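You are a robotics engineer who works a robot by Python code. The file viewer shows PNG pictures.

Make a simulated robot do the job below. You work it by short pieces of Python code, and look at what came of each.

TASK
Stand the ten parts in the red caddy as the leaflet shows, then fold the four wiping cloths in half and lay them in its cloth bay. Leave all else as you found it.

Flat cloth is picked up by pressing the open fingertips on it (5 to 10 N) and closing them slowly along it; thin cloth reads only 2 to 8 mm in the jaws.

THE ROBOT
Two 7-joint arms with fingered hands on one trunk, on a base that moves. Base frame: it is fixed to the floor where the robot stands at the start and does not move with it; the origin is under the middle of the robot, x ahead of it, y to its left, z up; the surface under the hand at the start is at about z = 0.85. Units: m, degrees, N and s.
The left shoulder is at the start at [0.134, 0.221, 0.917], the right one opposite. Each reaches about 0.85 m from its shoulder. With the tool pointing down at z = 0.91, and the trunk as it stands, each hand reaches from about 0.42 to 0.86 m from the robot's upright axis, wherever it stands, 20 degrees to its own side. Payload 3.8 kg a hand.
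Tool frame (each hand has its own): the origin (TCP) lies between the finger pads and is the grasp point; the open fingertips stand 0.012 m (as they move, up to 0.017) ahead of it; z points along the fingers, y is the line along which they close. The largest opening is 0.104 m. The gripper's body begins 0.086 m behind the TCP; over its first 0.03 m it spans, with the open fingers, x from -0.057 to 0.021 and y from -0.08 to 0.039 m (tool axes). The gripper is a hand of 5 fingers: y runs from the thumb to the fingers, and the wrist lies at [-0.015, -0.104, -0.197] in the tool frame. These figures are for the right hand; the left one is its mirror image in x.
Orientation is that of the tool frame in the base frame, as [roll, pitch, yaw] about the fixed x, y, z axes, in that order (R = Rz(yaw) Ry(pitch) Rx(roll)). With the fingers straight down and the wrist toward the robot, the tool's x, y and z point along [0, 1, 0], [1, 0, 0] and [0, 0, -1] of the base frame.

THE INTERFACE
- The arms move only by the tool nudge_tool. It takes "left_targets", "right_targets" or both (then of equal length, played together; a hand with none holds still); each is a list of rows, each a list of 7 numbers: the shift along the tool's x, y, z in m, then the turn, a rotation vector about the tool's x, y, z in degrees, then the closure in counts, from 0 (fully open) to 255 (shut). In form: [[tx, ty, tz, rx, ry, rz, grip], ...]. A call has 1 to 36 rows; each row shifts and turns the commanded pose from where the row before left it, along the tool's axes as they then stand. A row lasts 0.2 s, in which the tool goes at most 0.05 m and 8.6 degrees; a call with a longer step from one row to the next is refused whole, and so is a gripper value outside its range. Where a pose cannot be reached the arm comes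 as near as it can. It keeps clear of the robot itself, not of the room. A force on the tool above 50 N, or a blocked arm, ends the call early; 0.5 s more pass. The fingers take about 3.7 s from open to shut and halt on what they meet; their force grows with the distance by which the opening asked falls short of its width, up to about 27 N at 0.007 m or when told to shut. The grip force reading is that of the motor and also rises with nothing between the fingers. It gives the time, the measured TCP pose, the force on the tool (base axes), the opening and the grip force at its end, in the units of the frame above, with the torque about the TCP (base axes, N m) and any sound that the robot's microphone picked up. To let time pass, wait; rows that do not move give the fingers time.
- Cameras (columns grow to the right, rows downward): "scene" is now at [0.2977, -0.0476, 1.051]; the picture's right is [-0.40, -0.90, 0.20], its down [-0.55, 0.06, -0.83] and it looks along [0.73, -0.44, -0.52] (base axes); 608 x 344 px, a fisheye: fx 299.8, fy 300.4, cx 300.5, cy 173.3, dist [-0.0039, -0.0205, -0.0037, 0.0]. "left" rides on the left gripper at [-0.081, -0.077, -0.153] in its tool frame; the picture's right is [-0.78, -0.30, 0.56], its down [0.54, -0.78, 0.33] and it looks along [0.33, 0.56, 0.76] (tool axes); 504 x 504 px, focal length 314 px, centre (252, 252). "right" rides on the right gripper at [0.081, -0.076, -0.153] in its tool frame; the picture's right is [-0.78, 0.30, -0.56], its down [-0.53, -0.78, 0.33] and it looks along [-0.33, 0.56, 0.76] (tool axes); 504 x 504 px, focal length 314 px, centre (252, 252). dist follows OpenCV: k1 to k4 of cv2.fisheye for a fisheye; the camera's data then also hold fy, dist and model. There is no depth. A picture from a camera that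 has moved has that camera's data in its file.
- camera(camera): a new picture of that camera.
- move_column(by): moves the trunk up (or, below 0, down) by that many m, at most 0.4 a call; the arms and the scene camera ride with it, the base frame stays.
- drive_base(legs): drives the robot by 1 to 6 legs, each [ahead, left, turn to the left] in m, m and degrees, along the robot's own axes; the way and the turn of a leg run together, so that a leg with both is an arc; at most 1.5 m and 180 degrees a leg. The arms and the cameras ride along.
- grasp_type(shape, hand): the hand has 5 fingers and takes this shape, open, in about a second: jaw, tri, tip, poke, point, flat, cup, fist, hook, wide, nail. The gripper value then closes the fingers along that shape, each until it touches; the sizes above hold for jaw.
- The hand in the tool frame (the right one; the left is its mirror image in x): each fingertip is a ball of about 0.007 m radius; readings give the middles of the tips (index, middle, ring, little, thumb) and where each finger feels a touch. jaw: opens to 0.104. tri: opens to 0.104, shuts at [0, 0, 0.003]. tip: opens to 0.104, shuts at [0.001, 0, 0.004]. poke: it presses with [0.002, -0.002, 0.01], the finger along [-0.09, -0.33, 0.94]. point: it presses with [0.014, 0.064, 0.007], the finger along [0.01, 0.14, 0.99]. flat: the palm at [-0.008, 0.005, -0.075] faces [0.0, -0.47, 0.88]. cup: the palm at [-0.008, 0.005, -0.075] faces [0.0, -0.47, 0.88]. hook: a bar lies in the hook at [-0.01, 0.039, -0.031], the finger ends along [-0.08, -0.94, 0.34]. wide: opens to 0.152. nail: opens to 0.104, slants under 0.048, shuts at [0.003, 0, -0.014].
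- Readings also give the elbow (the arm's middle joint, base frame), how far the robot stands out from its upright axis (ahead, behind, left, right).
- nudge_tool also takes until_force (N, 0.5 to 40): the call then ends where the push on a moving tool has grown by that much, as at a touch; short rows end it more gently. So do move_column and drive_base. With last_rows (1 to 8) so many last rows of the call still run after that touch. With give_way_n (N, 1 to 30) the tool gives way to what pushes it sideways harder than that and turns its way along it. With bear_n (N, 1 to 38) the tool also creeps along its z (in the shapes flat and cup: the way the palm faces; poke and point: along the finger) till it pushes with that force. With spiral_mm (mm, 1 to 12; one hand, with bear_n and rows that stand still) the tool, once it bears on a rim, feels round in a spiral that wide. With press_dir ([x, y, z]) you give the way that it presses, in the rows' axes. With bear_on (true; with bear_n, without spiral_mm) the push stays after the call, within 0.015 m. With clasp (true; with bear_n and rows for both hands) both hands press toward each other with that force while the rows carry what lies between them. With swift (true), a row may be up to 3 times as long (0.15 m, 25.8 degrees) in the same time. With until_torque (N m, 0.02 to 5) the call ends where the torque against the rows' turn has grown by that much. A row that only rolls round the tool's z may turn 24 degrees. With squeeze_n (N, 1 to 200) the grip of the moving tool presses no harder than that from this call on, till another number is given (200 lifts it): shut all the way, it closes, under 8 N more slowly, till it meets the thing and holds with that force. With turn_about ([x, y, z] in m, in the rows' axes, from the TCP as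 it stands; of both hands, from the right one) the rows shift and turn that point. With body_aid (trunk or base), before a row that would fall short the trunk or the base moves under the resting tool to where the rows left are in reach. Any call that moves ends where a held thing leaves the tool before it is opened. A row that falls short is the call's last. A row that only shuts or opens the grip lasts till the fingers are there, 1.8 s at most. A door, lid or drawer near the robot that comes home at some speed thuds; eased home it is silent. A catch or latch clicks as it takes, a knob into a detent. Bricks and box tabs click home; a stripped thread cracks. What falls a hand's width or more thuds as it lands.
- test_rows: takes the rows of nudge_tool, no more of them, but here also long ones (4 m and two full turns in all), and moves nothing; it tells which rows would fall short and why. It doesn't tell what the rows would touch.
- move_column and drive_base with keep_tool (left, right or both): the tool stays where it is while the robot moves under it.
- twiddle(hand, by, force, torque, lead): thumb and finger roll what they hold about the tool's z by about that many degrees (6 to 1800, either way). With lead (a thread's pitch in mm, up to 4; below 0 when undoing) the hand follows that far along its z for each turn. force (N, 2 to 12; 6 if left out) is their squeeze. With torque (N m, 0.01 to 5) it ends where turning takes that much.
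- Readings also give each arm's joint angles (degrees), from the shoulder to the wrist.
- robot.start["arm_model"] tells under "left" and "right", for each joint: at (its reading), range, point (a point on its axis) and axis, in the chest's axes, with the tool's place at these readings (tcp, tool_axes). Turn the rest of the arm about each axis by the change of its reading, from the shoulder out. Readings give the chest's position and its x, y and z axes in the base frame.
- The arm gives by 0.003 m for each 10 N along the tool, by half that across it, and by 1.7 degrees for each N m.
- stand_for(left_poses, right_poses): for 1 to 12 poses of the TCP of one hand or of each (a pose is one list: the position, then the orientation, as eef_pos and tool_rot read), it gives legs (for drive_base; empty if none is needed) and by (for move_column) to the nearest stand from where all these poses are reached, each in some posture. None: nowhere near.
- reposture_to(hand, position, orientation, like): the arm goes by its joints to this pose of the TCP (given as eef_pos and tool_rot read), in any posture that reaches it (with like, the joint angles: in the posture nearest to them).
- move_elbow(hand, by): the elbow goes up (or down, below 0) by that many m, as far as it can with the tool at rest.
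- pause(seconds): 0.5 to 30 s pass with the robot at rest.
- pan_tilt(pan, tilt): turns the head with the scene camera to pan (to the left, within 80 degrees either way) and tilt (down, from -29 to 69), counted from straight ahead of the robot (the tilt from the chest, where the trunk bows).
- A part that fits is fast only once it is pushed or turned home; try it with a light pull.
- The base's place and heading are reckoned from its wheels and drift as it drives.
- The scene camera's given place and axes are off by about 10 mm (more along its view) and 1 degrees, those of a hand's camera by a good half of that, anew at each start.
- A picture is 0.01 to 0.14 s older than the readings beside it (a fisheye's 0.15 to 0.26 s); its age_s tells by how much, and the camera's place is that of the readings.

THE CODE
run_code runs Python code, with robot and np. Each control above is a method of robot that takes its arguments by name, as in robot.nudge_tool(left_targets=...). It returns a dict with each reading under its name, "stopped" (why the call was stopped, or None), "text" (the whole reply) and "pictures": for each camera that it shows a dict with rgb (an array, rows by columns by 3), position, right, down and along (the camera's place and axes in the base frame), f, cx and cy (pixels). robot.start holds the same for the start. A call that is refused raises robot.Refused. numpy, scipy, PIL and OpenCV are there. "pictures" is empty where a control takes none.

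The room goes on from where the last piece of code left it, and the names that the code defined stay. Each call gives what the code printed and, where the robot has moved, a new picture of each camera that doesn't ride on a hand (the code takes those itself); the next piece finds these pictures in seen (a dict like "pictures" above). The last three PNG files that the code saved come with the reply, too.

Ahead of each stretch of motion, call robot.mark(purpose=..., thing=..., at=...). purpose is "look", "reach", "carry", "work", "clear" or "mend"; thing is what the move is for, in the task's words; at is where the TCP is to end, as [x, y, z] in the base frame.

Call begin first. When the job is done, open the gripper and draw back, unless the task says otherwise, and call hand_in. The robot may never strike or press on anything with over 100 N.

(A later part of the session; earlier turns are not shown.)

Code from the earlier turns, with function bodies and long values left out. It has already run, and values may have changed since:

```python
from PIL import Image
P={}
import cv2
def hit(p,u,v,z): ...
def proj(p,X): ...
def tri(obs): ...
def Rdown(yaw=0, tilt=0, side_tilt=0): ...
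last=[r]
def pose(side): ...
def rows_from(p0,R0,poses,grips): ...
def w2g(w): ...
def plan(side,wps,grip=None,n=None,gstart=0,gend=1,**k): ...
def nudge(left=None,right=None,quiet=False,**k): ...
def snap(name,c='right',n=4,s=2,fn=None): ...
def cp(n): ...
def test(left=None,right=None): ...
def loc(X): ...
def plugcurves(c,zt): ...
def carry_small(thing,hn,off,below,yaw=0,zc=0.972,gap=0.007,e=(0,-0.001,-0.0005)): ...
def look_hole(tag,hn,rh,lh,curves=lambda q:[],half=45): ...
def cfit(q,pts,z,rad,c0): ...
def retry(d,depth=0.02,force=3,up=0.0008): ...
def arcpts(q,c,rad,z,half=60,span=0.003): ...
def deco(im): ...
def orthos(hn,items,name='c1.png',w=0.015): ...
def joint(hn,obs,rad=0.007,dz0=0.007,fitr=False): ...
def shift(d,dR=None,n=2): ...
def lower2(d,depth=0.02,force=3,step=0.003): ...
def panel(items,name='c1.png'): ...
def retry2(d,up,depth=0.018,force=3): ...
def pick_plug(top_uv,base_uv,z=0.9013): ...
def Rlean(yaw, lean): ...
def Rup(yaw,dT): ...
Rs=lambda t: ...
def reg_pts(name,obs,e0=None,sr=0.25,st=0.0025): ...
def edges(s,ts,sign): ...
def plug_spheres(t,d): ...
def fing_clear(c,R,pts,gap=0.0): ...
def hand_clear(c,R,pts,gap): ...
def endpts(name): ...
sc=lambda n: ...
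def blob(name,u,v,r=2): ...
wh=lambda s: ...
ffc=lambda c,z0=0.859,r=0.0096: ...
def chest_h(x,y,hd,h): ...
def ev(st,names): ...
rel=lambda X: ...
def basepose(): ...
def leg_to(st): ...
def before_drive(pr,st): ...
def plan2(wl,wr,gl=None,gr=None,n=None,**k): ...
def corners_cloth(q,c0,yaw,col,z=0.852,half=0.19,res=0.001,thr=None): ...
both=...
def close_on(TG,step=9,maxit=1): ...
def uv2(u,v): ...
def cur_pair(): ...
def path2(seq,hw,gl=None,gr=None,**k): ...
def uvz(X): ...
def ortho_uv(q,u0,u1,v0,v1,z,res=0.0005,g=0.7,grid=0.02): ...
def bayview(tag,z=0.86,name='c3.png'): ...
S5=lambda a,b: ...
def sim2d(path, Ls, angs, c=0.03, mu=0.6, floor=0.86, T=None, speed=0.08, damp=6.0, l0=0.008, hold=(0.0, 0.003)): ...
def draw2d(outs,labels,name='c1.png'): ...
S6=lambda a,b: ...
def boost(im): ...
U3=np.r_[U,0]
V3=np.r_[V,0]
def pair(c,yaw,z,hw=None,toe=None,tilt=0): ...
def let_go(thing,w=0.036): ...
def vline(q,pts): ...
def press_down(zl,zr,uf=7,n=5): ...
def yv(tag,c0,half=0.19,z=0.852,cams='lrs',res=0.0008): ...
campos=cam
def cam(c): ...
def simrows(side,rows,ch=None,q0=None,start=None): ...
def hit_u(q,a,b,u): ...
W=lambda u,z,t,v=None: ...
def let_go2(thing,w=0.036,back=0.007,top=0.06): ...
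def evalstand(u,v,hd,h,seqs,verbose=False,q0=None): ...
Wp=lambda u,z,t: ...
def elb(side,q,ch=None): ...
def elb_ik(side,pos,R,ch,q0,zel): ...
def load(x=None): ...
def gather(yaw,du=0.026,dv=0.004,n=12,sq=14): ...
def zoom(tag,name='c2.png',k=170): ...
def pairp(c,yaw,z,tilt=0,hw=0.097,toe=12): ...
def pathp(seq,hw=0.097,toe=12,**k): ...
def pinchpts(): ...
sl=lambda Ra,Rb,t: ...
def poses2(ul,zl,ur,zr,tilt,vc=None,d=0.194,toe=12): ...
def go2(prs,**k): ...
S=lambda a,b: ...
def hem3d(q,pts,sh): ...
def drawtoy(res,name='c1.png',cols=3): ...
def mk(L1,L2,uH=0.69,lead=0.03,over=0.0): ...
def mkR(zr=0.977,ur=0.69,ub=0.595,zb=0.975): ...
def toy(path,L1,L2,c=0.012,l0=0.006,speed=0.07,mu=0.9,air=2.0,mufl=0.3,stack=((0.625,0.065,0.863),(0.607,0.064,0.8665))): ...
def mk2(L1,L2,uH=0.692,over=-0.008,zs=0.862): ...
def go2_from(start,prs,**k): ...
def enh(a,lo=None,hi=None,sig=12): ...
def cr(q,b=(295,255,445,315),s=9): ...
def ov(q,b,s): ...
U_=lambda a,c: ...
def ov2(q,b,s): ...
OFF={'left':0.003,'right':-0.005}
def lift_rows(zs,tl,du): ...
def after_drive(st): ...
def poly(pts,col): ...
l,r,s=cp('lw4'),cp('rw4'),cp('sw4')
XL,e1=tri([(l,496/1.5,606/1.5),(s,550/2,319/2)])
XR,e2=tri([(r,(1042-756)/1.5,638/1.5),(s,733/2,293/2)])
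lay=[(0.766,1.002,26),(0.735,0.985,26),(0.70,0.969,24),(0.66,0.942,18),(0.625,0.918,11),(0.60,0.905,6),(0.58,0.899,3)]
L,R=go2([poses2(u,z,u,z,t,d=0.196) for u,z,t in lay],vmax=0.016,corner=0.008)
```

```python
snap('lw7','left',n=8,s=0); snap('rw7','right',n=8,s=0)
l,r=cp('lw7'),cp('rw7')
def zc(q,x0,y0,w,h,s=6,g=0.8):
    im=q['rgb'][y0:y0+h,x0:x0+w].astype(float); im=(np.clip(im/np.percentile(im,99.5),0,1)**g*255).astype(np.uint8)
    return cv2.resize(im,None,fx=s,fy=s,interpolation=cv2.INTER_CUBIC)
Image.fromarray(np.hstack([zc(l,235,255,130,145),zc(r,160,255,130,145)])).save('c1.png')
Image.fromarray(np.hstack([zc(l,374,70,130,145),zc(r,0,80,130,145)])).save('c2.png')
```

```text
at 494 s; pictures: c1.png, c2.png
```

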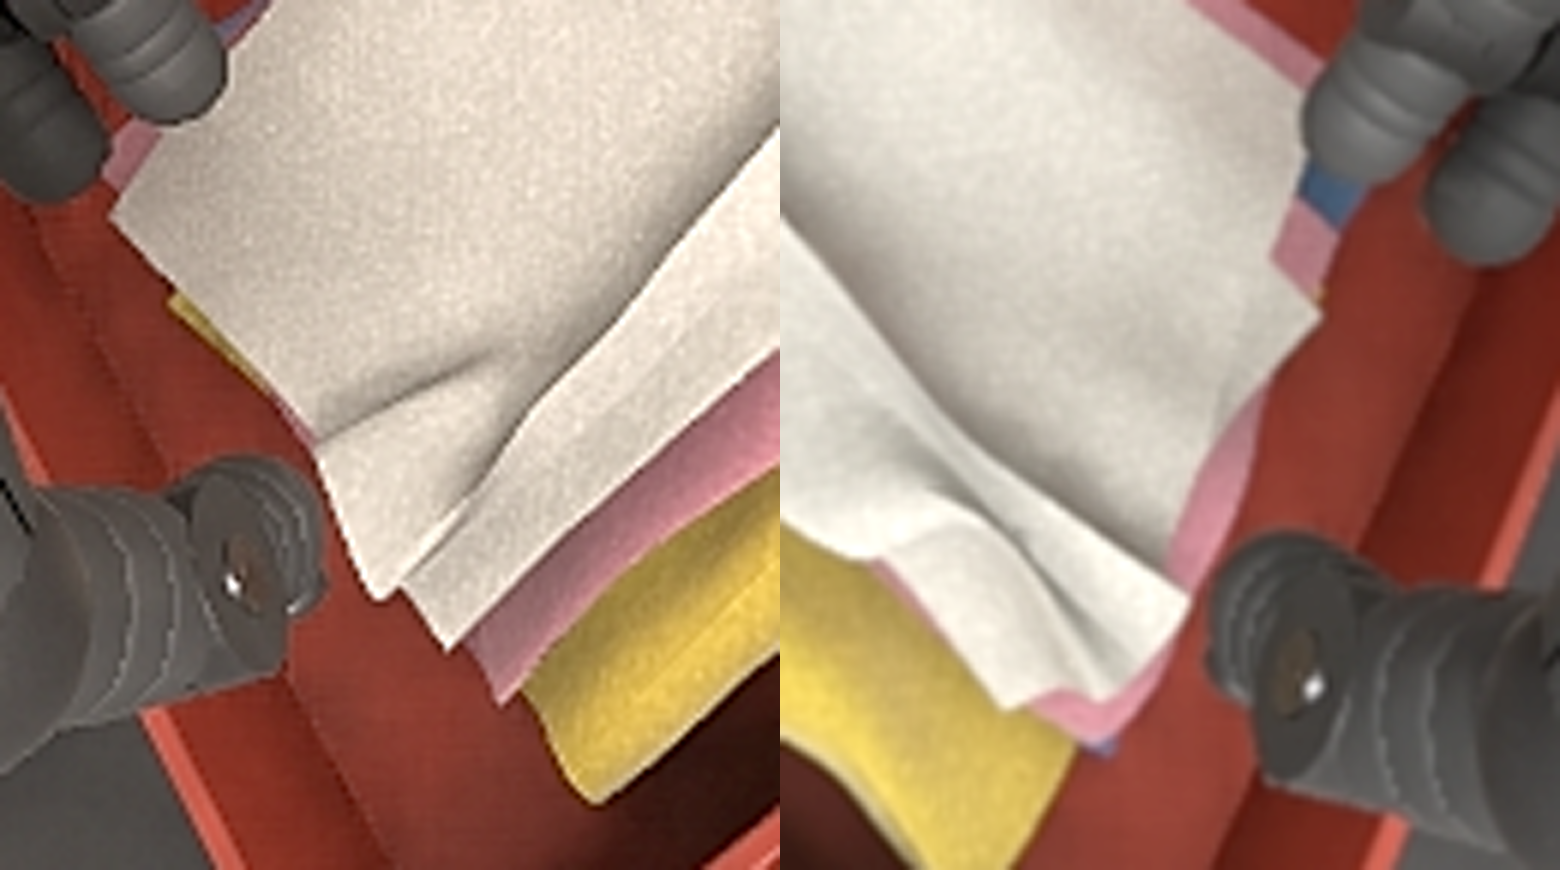

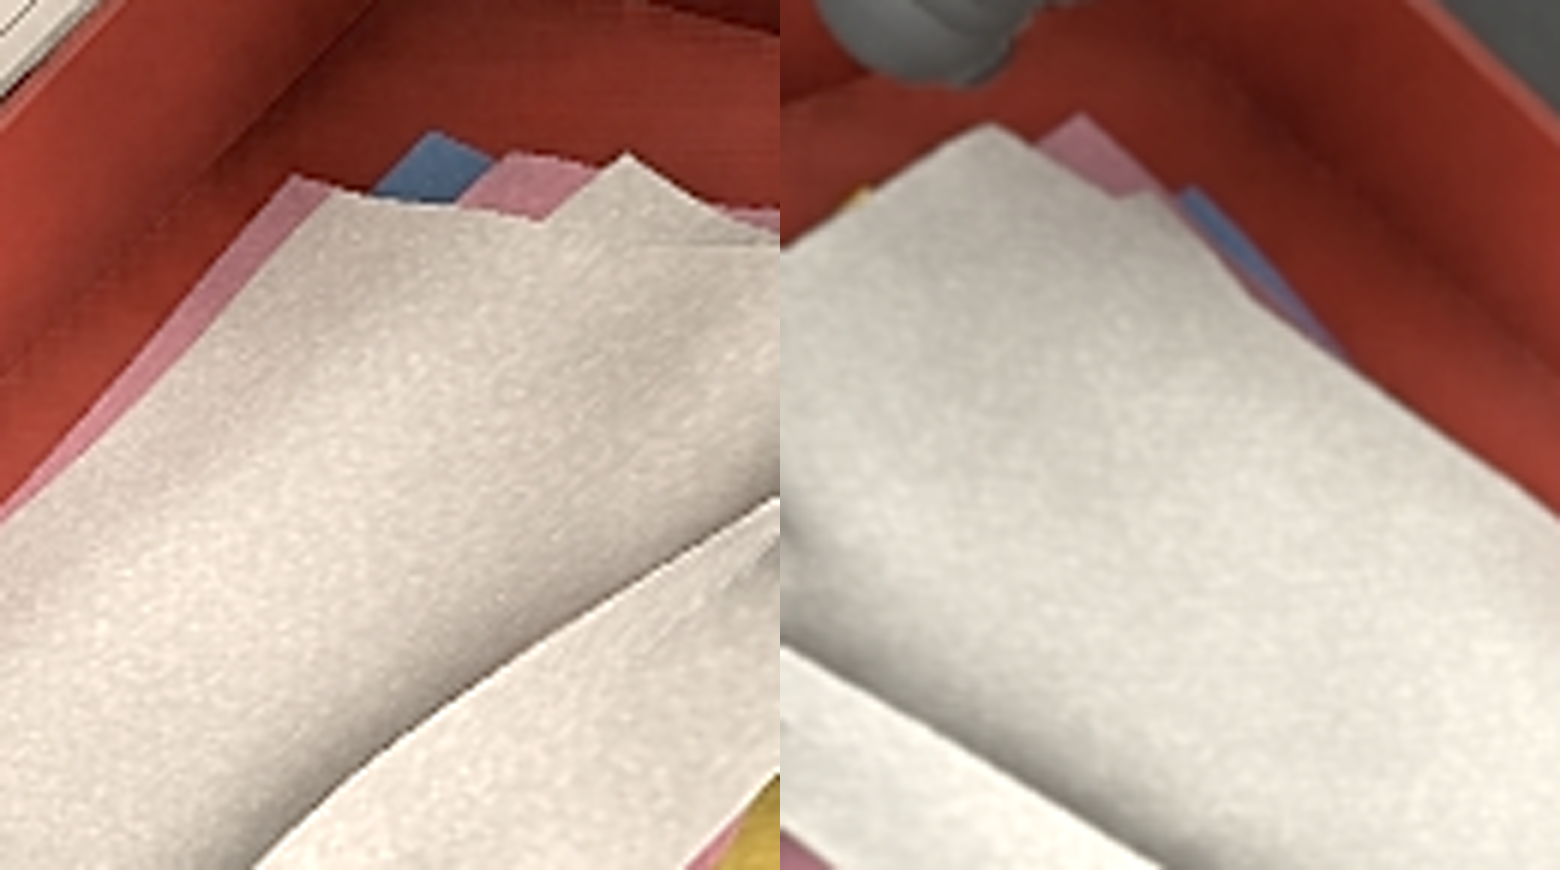

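```python
snap('sw7','scene',n=12,s=0); s=cp('sw7')
Image.fromarray(zc(s,262,165,150,80,s=10)).save('c3.png')
Lz=lambda x,y:(374+x/6-0.42,70+y/6-0.42); Rz_=lambda x,y:(160+(x-780)/6-0.42,255+(y-0)/6-0.42)
Lz2=lambda x,y:(235+x/6-0.42,255+y/6-0.42); Rz2=lambda x,y:((x-780)/6-0.42,80+y/6-0.42)
for nm,obs in [('white lower R',[(l,*Lz(628,155)),(r,*Rz_(1320,318))]),('white upper L',[(l,*Lz2(110,213)),(r,*Rz2(990,122))]),('pink L',[(l,*Lz2(103,175)),(r,*Rz2(1082,113))]),('yel L',[(l,*Lz2(168,302)),(r,*Rz2(862,187))]),('notch',[(l,*Lz(545,220)),(r,*Rz_(1270,258))])]:
    X,e=tri(obs); print(nm,uvz(X).round(4),e)
for nm,q,px,z in [('white upper R',l,Lz(330,192),0.876),('white lower R',l,Lz(628,155),0.876),('pink upper R',l,Lz(297,175),0.872),('pink lower R',l,Lz(512,152),0.872),('blue R',l,Lz(433,130),0.865),('white 2nd L',r,Rz2(1150,192),0.876),('white L',r,Rz2(990,122),0.876)]:
    print(nm,uvz(hit(q,*px,z)).round(4))
```

```text
white lower R [ 0.6479 -0.6261  0.8803] [array([2.3, 1.1]), array([ 1. , -1.8])]
white upper L [ 0.6675 -0.3557  0.8722] [array([1. , 0.8]), array([ 0.9, -1.3])]
pink L [ 0.6858 -0.3536  0.8616] [array([-0.3, -0.2]), array([-0.3,  0.4])]
yel L [ 0.647  -0.3553  0.8685] [array([1.1, 0.9]), array([ 1.1, -1.4])]
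notch [ 0.6487 -0.6126  0.8819] [array([1.7, 0.9]), array([ 0.8, -1.4])]
white upper R [ 0.6874 -0.6088  0.876 ]
white lower R [ 0.6534 -0.6291  0.876 ]
pink upper R [ 0.6983 -0.6117  0.872 ]
pink lower R [ 0.6713 -0.6267  0.872 ]
blue R [ 0.691  -0.6303  0.865 ]
white 2nd L [ 0.673 -0.377  0.876]
white L [ 0.663 -0.359  0.876]
at 494 s; pictures: c3.png
```

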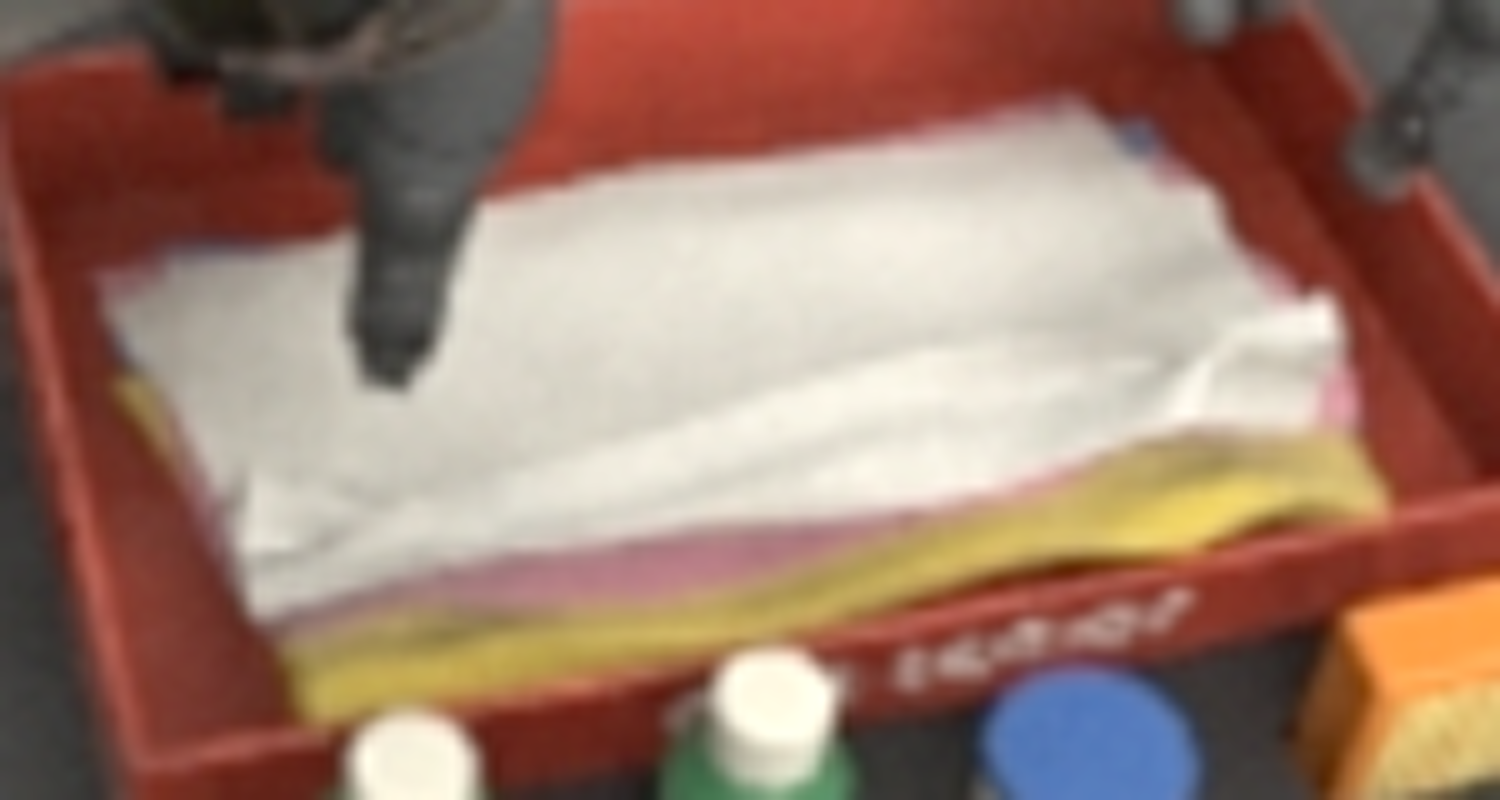

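```python
Sz=lambda x,y:(262+x/10-0.45,165+y/10-0.45)
for nm,obs in [('ridge end',[(s,*Sz(1330,297)),(r,*Rz_(1188,600))]),('hump',[(s,*Sz(1215,350)),(r,*Rz_(945,490))]),('front corner',[(s,*Sz(1310,420)),(r,*Rz_(1003,708))]),('valley',[(s,*Sz(1335,355)),(r,*Rz_(1105,703))]),('lower corner',[(s,*Sz(1210,188)),(r,*Rz_(1320,318))]),('yellow FR',[(s,*Sz(1390,505)),(r,(1045-756)/1.5,610/1.5)]),
               ('left hump',[(s,*Sz(243,552)),(l,*Lz2(378,598))]),('left front',[(s,*Sz(255,620)),(l,*Lz2(450,650))])]:
    X,e=tri(obs); print(nm,uvz(X).round(4),e)
# ridge line: match curves between the cameras
for nm,q,pts in [('r',r,[Rz_(780,215),Rz_(870,330),Rz_(950,425),Rz_(1060,510),Rz_(1188,600)])]:
    for z in (0.885,0.895): print(z,[uvz(hit(q,*p_,z))[:2].round(3).tolist() for p_ in pts])
for z in (0.885,0.895): print('scene',z,[uvz(hit(s,*Sz(*p_),z))[:2].round(3).tolist() for p_ in [(450,480),(700,410),(900,352),(1050,332),(1200,325),(1330,297)]])
print(pose('right')[0],uvz(pose('right')[0]),uvz(pose('left')[0]), last[0]['right_fingertips'])
```

```text
ridge end [ 0.5825 -0.6185  0.905 ] [array([0.4, 0.1]), array([-0.6, -1.3])]
hump [ 0.5722 -0.5827  0.9065] [array([-0., -0.]), array([-0.,  0.])]
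front corner [ 0.5627 -0.6092  0.8871] [array([0.7, 0.1]), array([-0.8, -2. ])]
valley [ 0.5661 -0.6142  0.9033] [array([1.2, 0.1]), array([-1.6, -3.4])]
lower corner [ 0.6515 -0.6271  0.8737] [array([0.8, 0.4]), array([-0.5, -2.2])]
yellow FR [ 0.5436 -0.6246  0.8755] [array([0.8, 0. ]), array([-1.2, -2.2])]
left hump [ 0.5734 -0.3677  0.8908] [array([0.1, 0.1]), array([-0.3, -0.1])]
left front [ 0.5662 -0.3684  0.8776] [array([-0., -0.]), array([0., 0.])]
0.885 [[0.597, -0.546], [0.592, -0.566], [0.589, -0.583], [0.589, -0.604], [0.591, -0.628]]
0.895 [[0.592, -0.546], [0.588, -0.565], [0.584, -0.581], [0.585, -0.6], [0.586, -0.623]]
scene 0.885 [[0.59, -0.415], [0.598, -0.474], [0.606, -0.523], [0.605, -0.56], [0.599, -0.596], [0.601, -0.632]]
scene 0.895 [[0.581, -0.413], [0.59, -0.47], [0.597, -0.519], [0.596, -0.554], [0.59, -0.59], [0.592, -0.624]]
[ 0.4965 -0.6633  0.9843] [ 0.5788 -0.5928  0.9843] [ 0.5711 -0.3984  0.9841] [[0.0076, 0.0241, 0.0035], [-0.0092, 0.0253, 0.0038], [-0.025, -0.0067, -0.0557], [-0.0377, -0.0093, -0.0623], [0.0, -0.0269, 0.0028]]
at 494 s; pictures: none, as the robot has not moved
```

```python
for nm,px in [('inner corner',((1103-756)/1.5,695/1.5)),('outer corner',((1106-756)/1.5,708/1.5)),('inner left',((758-756)/1.5,471/1.5))]:
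    print(nm,uvz(hit(r,*px,0.905)).round(4))
OFF['right']=-0.002
def rpose(u,v,z,tilt=2,toe=8):
    R_=Rdown(-7.5+toe,tilt); return (np.r_[uv2(u,v),z]-R_[:,1]*OFF['right'],R_)
rows=plan('right',[rpose(0.579,-0.598,0.93),rpose(0.579,-0.599,0.900)],grip=w2g(0.038),vmax=0.018,corner=0.01)
print(len(rows)); test(None,rows)
pl=campos('left',*pose('left')); print(np.linalg.norm(campos('right',*pose('right'))-pl),[np.linalg.norm(campos('right',*rpose(0.579,-0.598,z))-pl).round(3) for z in (0.97,0.95,0.93,0.9)])
o=simrows('right',rows+[[0,-0.03,0,0,0,0,255]]); print(o[-1].round(1),elb('right',o[-1,:7]))
# where the open tips will be, drawn into the present picture
p_,R_=rpose(0.579,-0.599,0.900); T=p_+np.array(last[0]['right_fingertips'])[[0,1,4]]@R_.T; print([uvz(t).round(4) for t in T])
im=cv2.resize(r['rgb'],None,fx=2,fy=2,interpolation=cv2.INTER_CUBIC).copy()
for t in T:
    q=proj(r,t); cv2.circle(im,(int(q[0]*2),int(q[1]*2)),int(2*314*0.007/np.linalg.norm(t-r['position'])),(0,255,255),1)
Image.fromarray(im[450:900,200:700]).resize((1000,900),Image.LANCZOS).save('c2.png')
```

```text
inner corner [ 0.5213 -0.6614  0.905 ]
outer corner [ 0.5177 -0.6656  0.905 ]
inner left [ 0.5142 -0.4839  0.905 ]
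8
TEST: every row is in reach
0.07133461779921205 [np.float64(0.072), np.float64(0.078), np.float64(0.088), np.float64(0.109)]
[  8.4  55.4  -7.4 113.1  45.9 -63.4  17.4   0.    0. ] [ 0.1358 -0.7417  1.0463]
[array([ 0.6039, -0.5878,  0.8974]), array([ 0.6074, -0.6043,  0.8972]), array([ 0.5545, -0.6024,  0.8963])]
at 494 s; pictures: scene, c2.png
```

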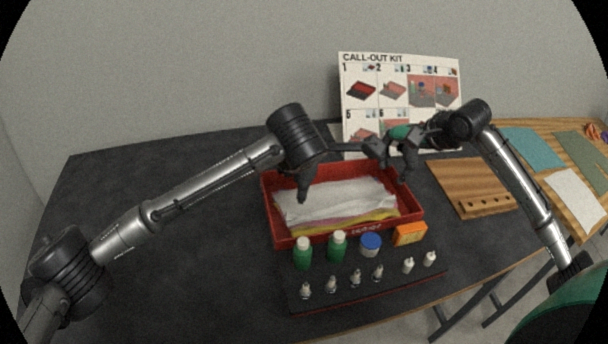

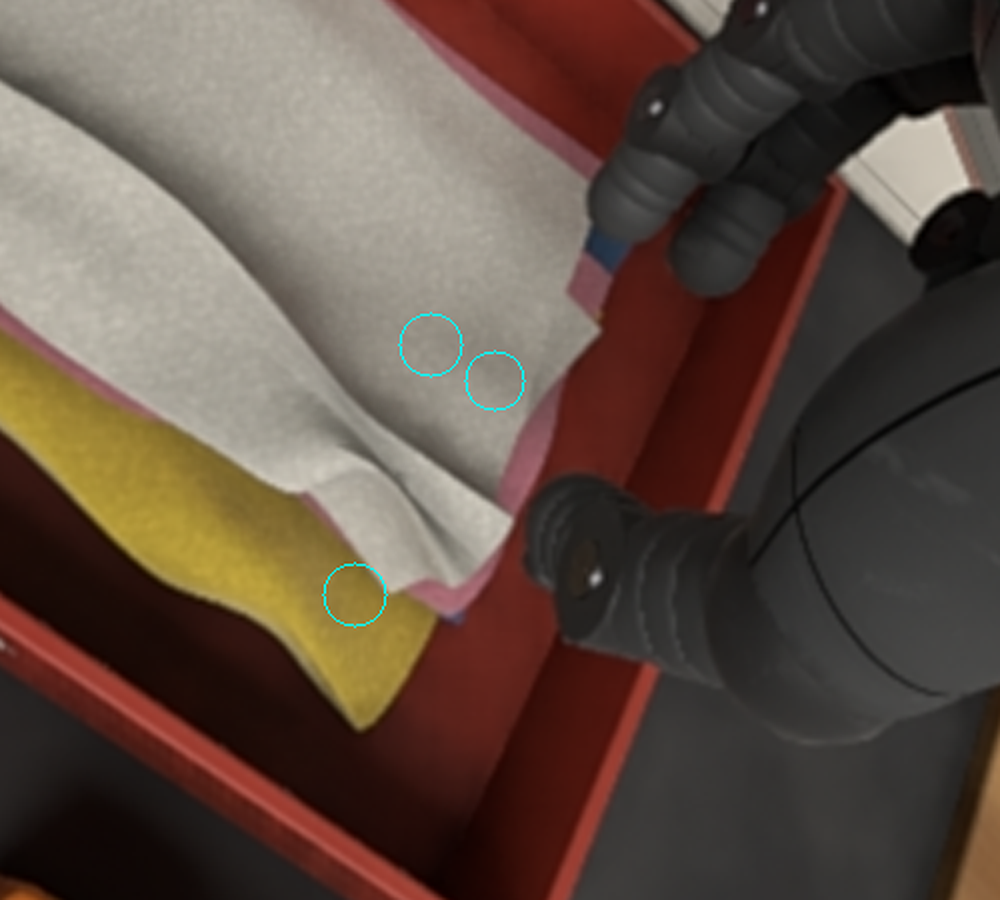

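```python
tg=rpose(0.577,-0.599,0.900)
robot.mark(purpose='mend',thing='white wiping cloth',at=tg[0].tolist())
rows=plan('right',[rpose(0.577,-0.599,0.93),tg],grip=w2g(0.038),vmax=0.018,corner=0.01)
x=nudge(None,rows); both('w8'); snap('sw8','scene',n=6,s=0)
Image.fromarray(zc(cp('sw8'),262,155,170,90,s=8)).save('c3.png')
```

```text
t 496.4 stopped: None
right [0.4971, -0.6695, 0.8999] [177.8, -0.1, 90.4] F [0.1, -0.3, 0.0] T [0.04, 0.03, 0.02] w 0.0386 gf 0.1 q [16.7, 52.0, -12.6, 107.4, 44.9, -64.6, 15.6]
  right joints allow a turn about the tool's z of : [210.0, -180.0]
  stops so far : 1
at 496 s; pictures: scene, c1.png, c3.png
```

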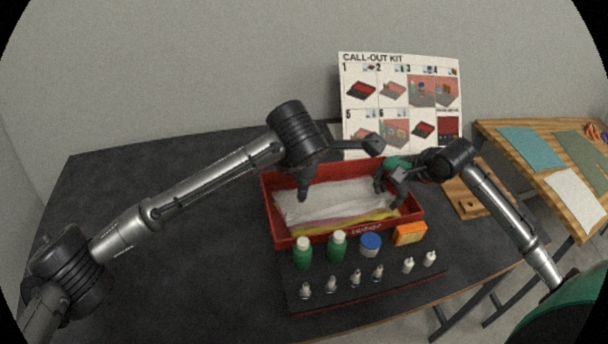

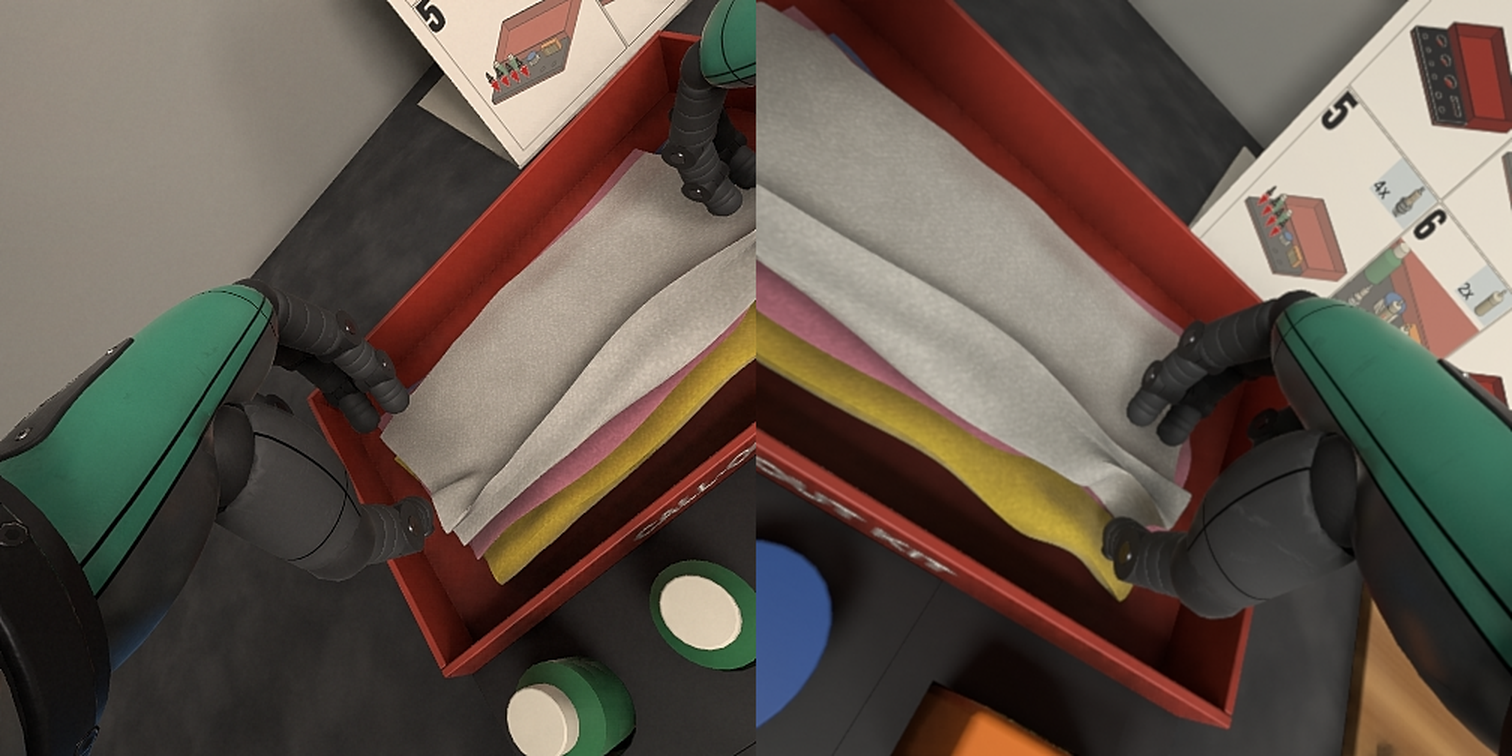

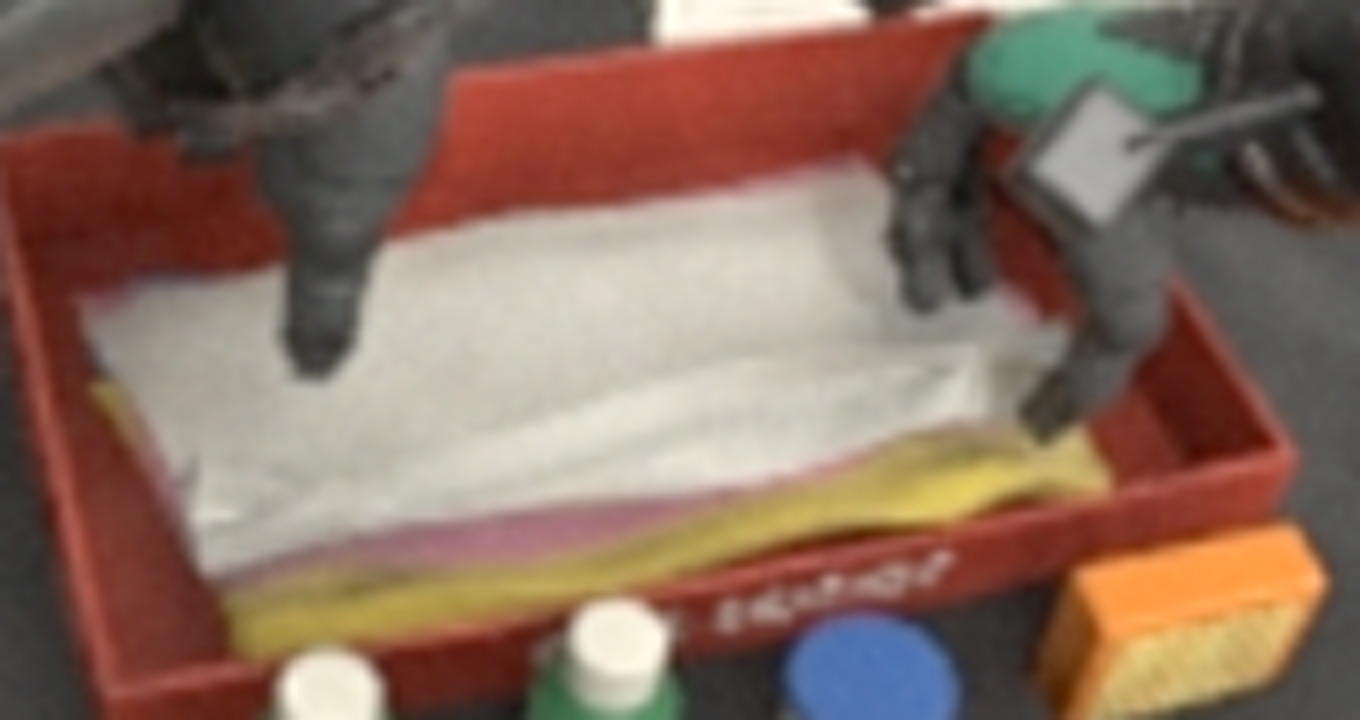

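```python
r8=cp('rw8')
Image.fromarray(zc(r8,190,255,130,145)).save('c2.png')
X,e=tri([(r8,(1190-756)/1.5,491/1.5),(r,*Rz_(1188,600))]); print(uvz(X),e)
X,e=tri([(r8,(1122-756)/1.5,601/1.5),(r,(1045-756)/1.5,610/1.5)]); print(uvz(X),e)
X,e=tri([(r8,(1080-756)/1.5,487/1.5),(r,*Rz_(868,557))]); print(uvz(X),e)
```

```text
[ 0.5827 -0.6192  0.9044] [array([0.3, 1.1]), array([-0.1, -0.9])]
[ 0.5452 -0.6308  0.8643] [array([ 0.1, -0.6]), array([-0.1,  0.5])]
[ 0.5713 -0.5872  0.8729] [array([-0. , -0.3]), array([0. , 0.2])]
at 496 s; pictures: c2.png
```

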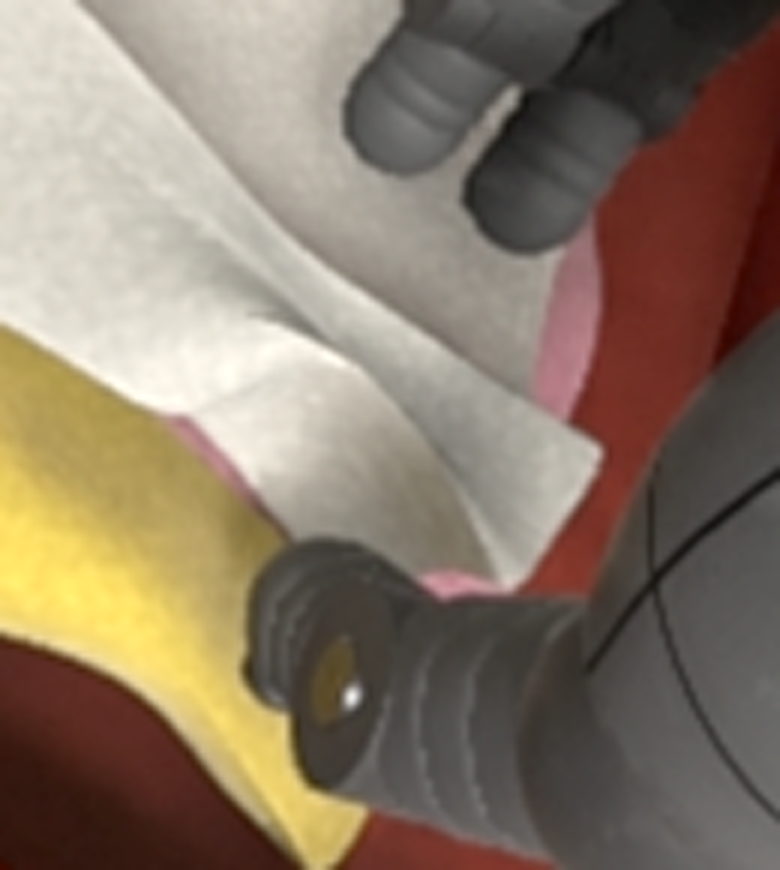

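```python
p0,R0=pose('right')
ws=[0.036,0.030,0.024,0.018,0.012,0.006,0.0,0.0]
rows=rows_from(p0,R0,[(p0-[0,0,z],R0) for z in (0.002,0.004,0.005,0.005,0.005,0.005,0.005,0.005)],[w2g(w) if w>0 else 255 for w in ws])
x=nudge(None,rows,squeeze_n=10); both('w9'); print(x['right_fingertips'])
```

```text
t 499.3 stopped: None
right [0.4968, -0.6695, 0.8953] [177.8, -0.1, 90.4] F [0.1, -0.1, 0.0] T [0.01, 0.02, 0.0] w 0.0098 gf 9.9 q [16.4, 51.9, -12.8, 107.1, 44.6, -64.0, 15.5]
  left_mean force : [0.05, 0.17, -0.17]
  right_mean force : [0.03, -0.16, -0.11]
  right joints allow a turn about the tool's z of : [210.0, -180.0]
  stops so far : 1
[[0.008, 0.0098, 0.0033], [-0.0089, 0.0105, 0.0032], [-0.0246, -0.0052, -0.0647], [-0.0366, -0.0059, -0.0696], [0.0006, -0.005, 0.0004]]
at 499 s; pictures: scene, c1.png
```

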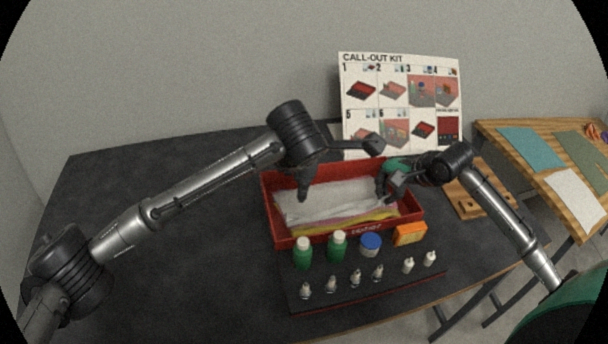

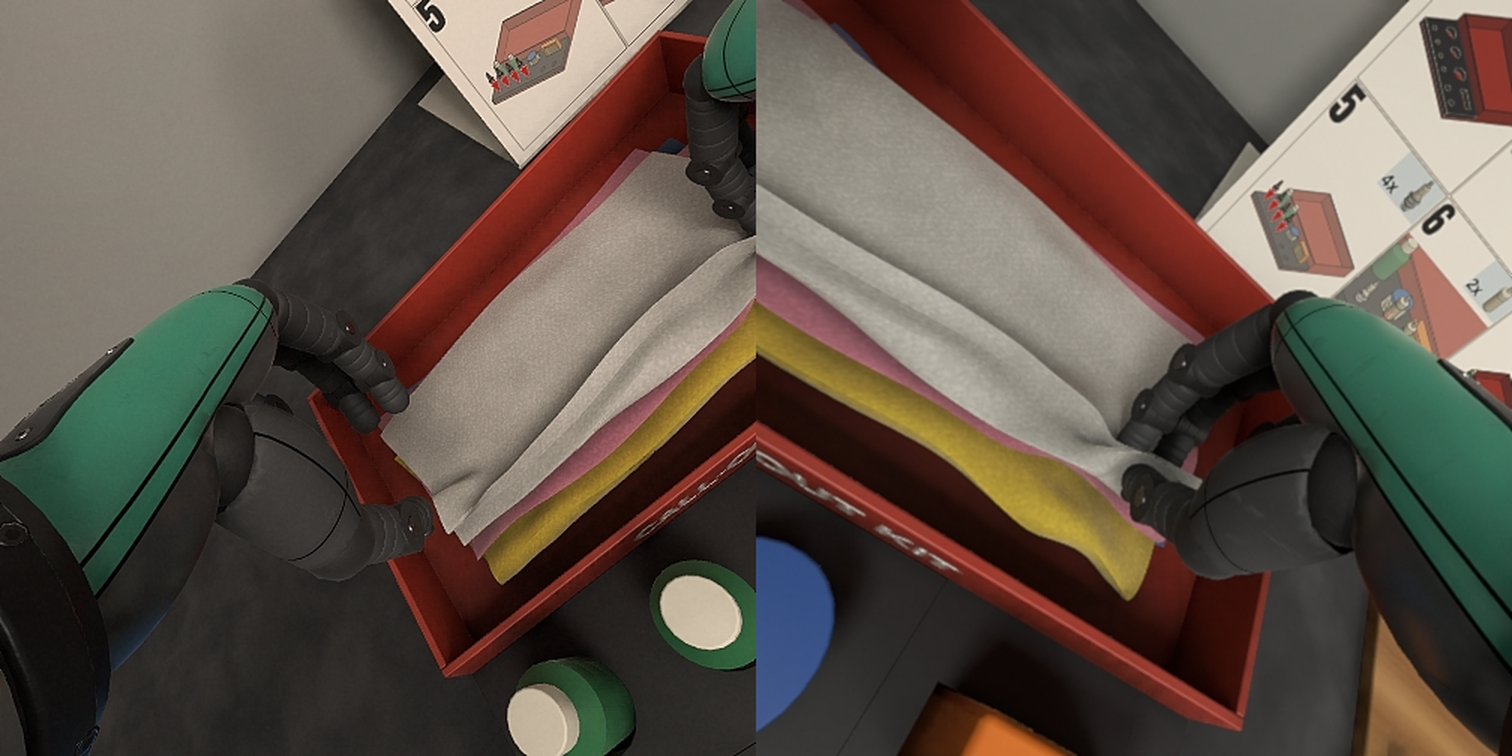

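```python
p0,R0=pose('right')
ds=np.cumsum([0.003,0.005,0.005,0.005,0.005,0.005])
rows=rows_from(p0,R0,[(p0-U3*d+V3*(-0.002*d/0.028),R0) for d in ds],[255]*len(ds))
x=nudge(None,rows,until_force=2.5); both('w10'); snap('sw10','scene',n=6,s=0)
Image.fromarray(zc(cp('sw10'),262,155,170,90,s=8)).save('c3.png')
Image.fromarray(np.hstack([zc(cp('lw9'),374,70,130,145),zc(cp('lw10'),374,70,130,145)])).save('c2.png')
print(uvz(pose('right')[0]))
```

```text
t 501.1 stopped: None
right [0.4682, -0.6677, 0.8951] [177.8, -0.1, 90.4] F [0.0, -0.1, 0.0] T [0.02, -0.01, 0.0] w 0.0087 gf 10.0 q [8.1, 55.5, -8.0, 113.2, 45.3, -62.6, 18.2]
  right joints allow a turn about the tool's z of : [80.0, -190.0]
  stops so far : 1
[ 0.5513 -0.6009  0.8951]
at 501 s; pictures: scene, c1.png, c3.png, c2.png
```

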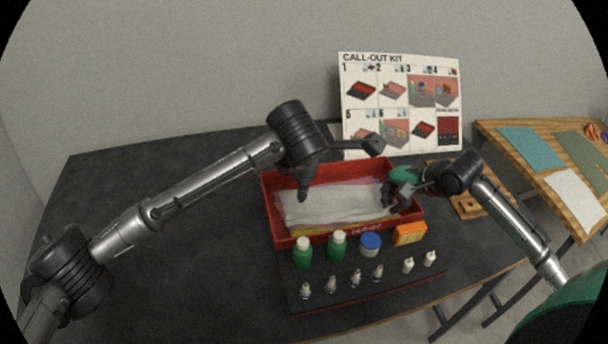

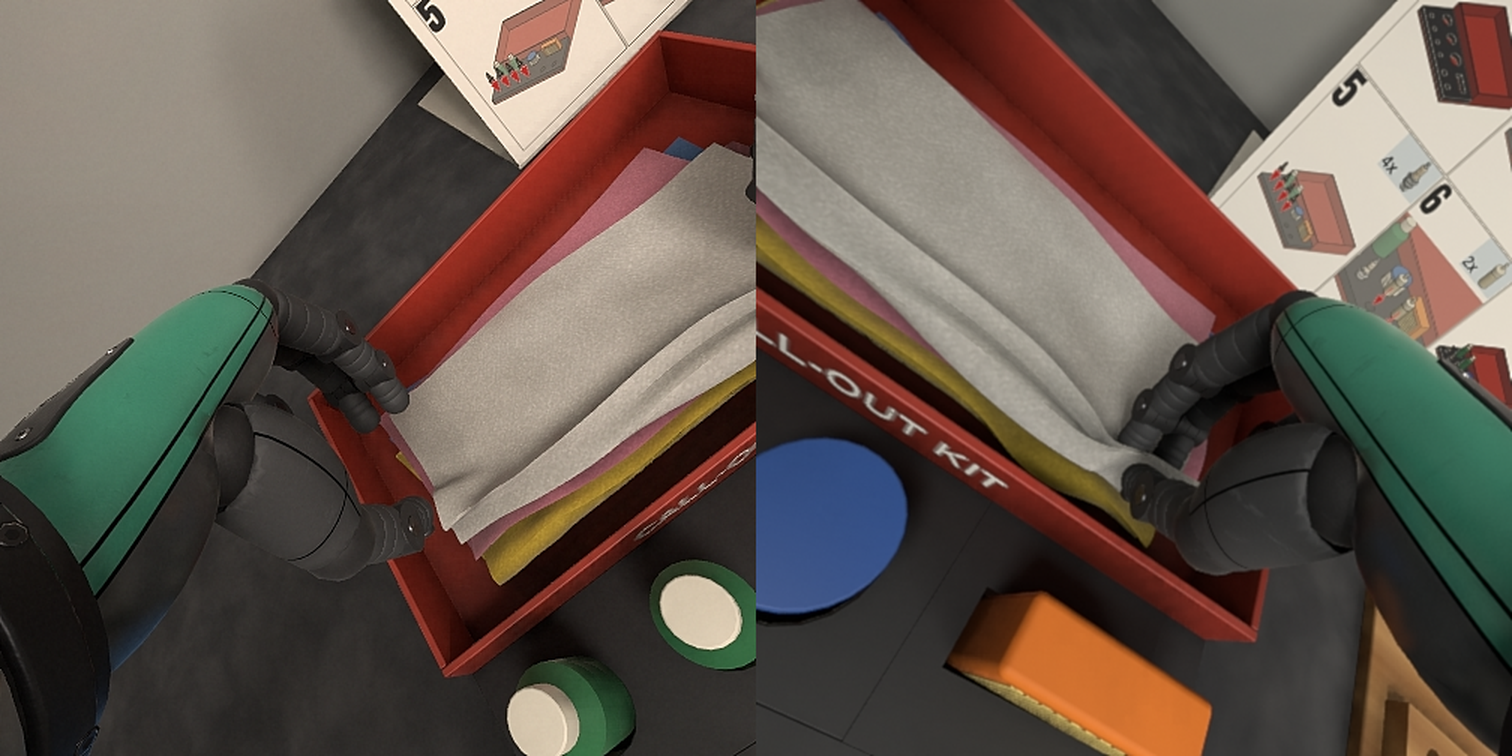

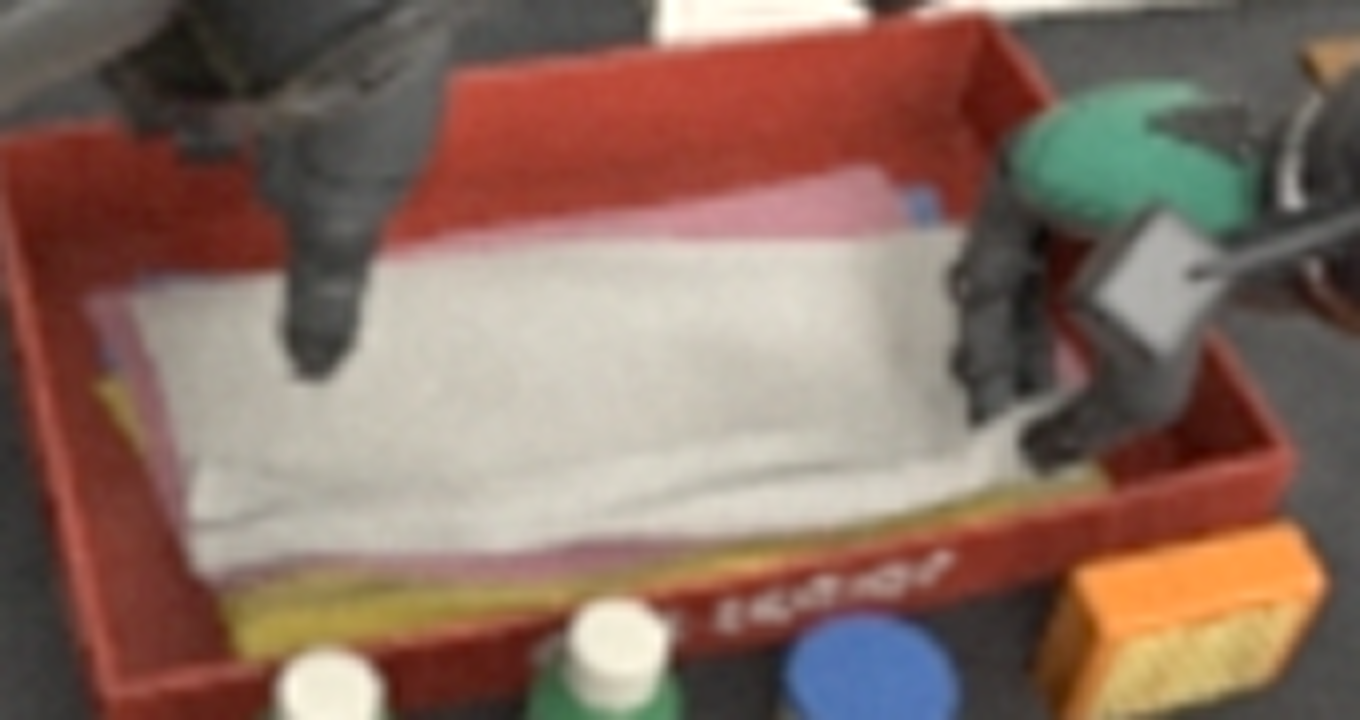

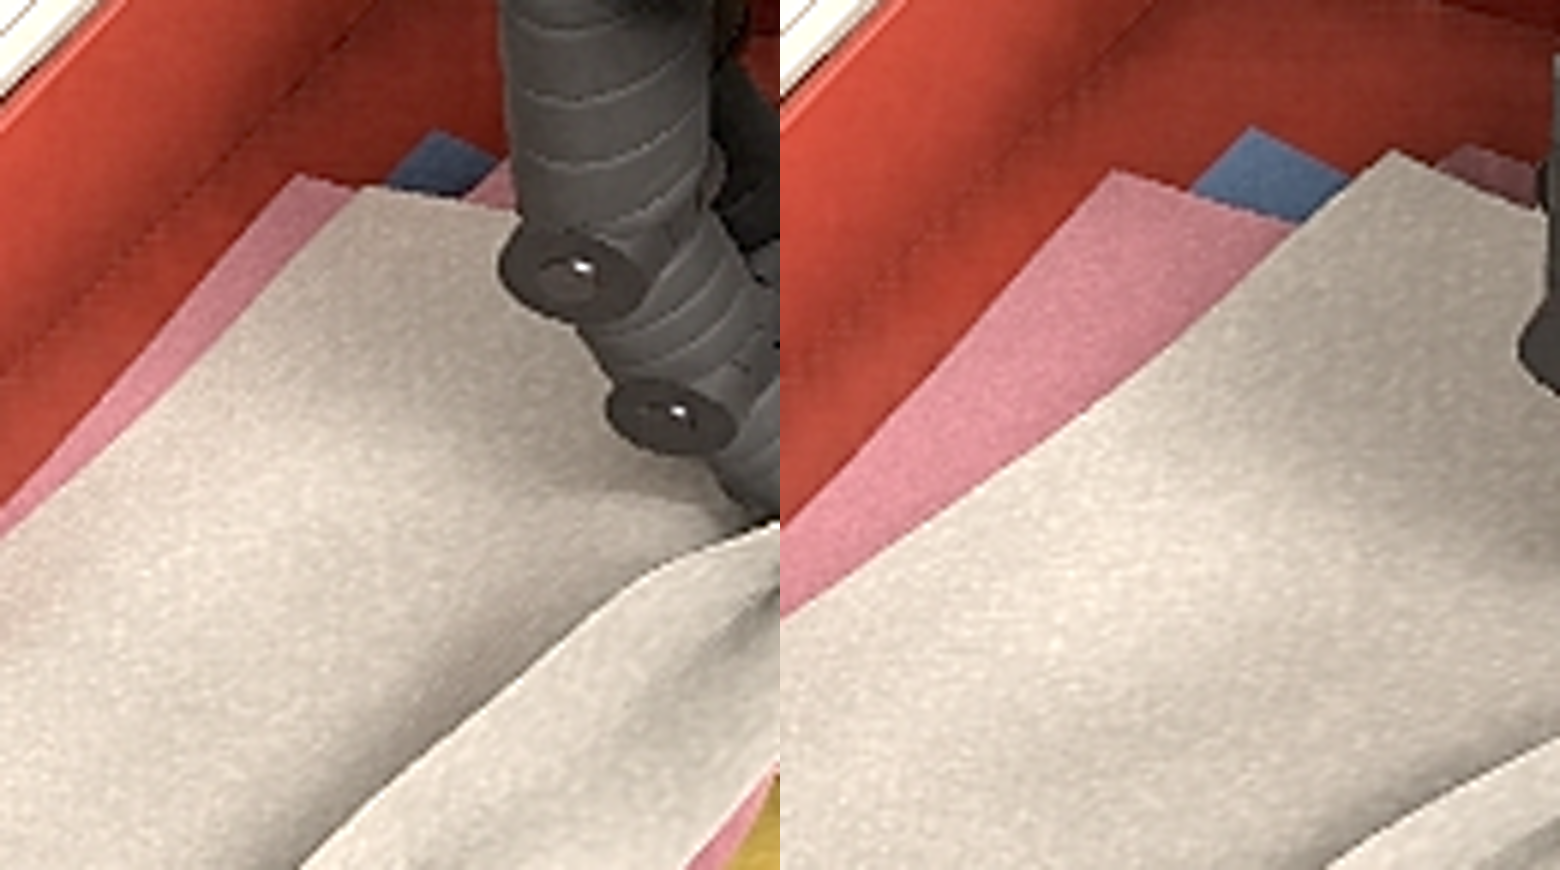

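```python
ks=list(P.keys()); print(ks[-90:])
snap('lw10','left',n=10,s=0); snap('rw10','right',n=10,s=0)
l10,r10=cp('lw10'),cp('rw10')
for nm,px,z in [('white corner',(1395-780,150),0.876),('pink1',(1115-780,170),0.872),('pink2',(1465-780,145),0.872),('blue',(1252-780,127),0.865)]:
    print(nm,uvz(hit(l10,*Lz(*px),z)).round(4))
Image.fromarray(np.hstack([zc(r10,200,190,130,180,s=5,g=0.6),zc(cp('rw9'),200,190,130,180,s=5,g=0.6)])).save('c2.png')
Image.fromarray(np.vstack([np.hstack([ortho_uv(cp(k),0.51,0.72,-0.68,-0.33,0.875) for k in kk]) for kk in (('lw7','lw10'),('rw9','rw10'))])).save('c3.png')
```

```text
['rp1', 'sp1', 'lp2', 'rp2', 'sp2', 'lp3', 'rp3', 'sp3', 'lp4', 'rp4', 'sp4', 'lp5', 'rp5', 'sp5', 'lp6', 'rp6', 'lp7', 'rp7', 'sp7', 'lp8', 'rp8', 'sp8', 'lp9', 'rp9', 'sp9', 'lp10', 'rp10', 'lp11', 'rp11', 'sp11', 'lp12', 'rp12', 'sp12', 'lp13', 'rp13', 'sp13', 'lp14', 'rp14', 'sp14', 'lp15', 'rp15', 'sp15', 'lp16', 'rp16', 'sp16', 'lp17', 'rp17', 'sp17', 'lp18', 'rp18', 'sp18', 'lp19', 'rp19', 'sp19', 'lq0', 'sq0', 'lq1', 'lq2', 'lw0', 'rw0', 'sw0', 'lw1', 'rw1', 'sw1', 'lw2', 'rw2', 'sw2', 'lw3', 'rw3', 'sw3', 'lw4', 'rw4', 'sw4', 'lw5', 'rw5', 'sw5', 'lw6', 'rw6', 'sw6', 'lw7', 'rw7', 'sw7', 'lw8', 'rw8', 'sw8', 'lw9', 'rw9', 'lw10', 'rw10', 'sw10']
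white corner [ 0.6564 -0.6288  0.876 ]
pink1 [ 0.6942 -0.6143  0.872 ]
pink2 [ 0.6515 -0.6353  0.872 ]
blue [ 0.6867 -0.6324  0.865 ]
at 501 s; pictures: c2.png, c3.png
```

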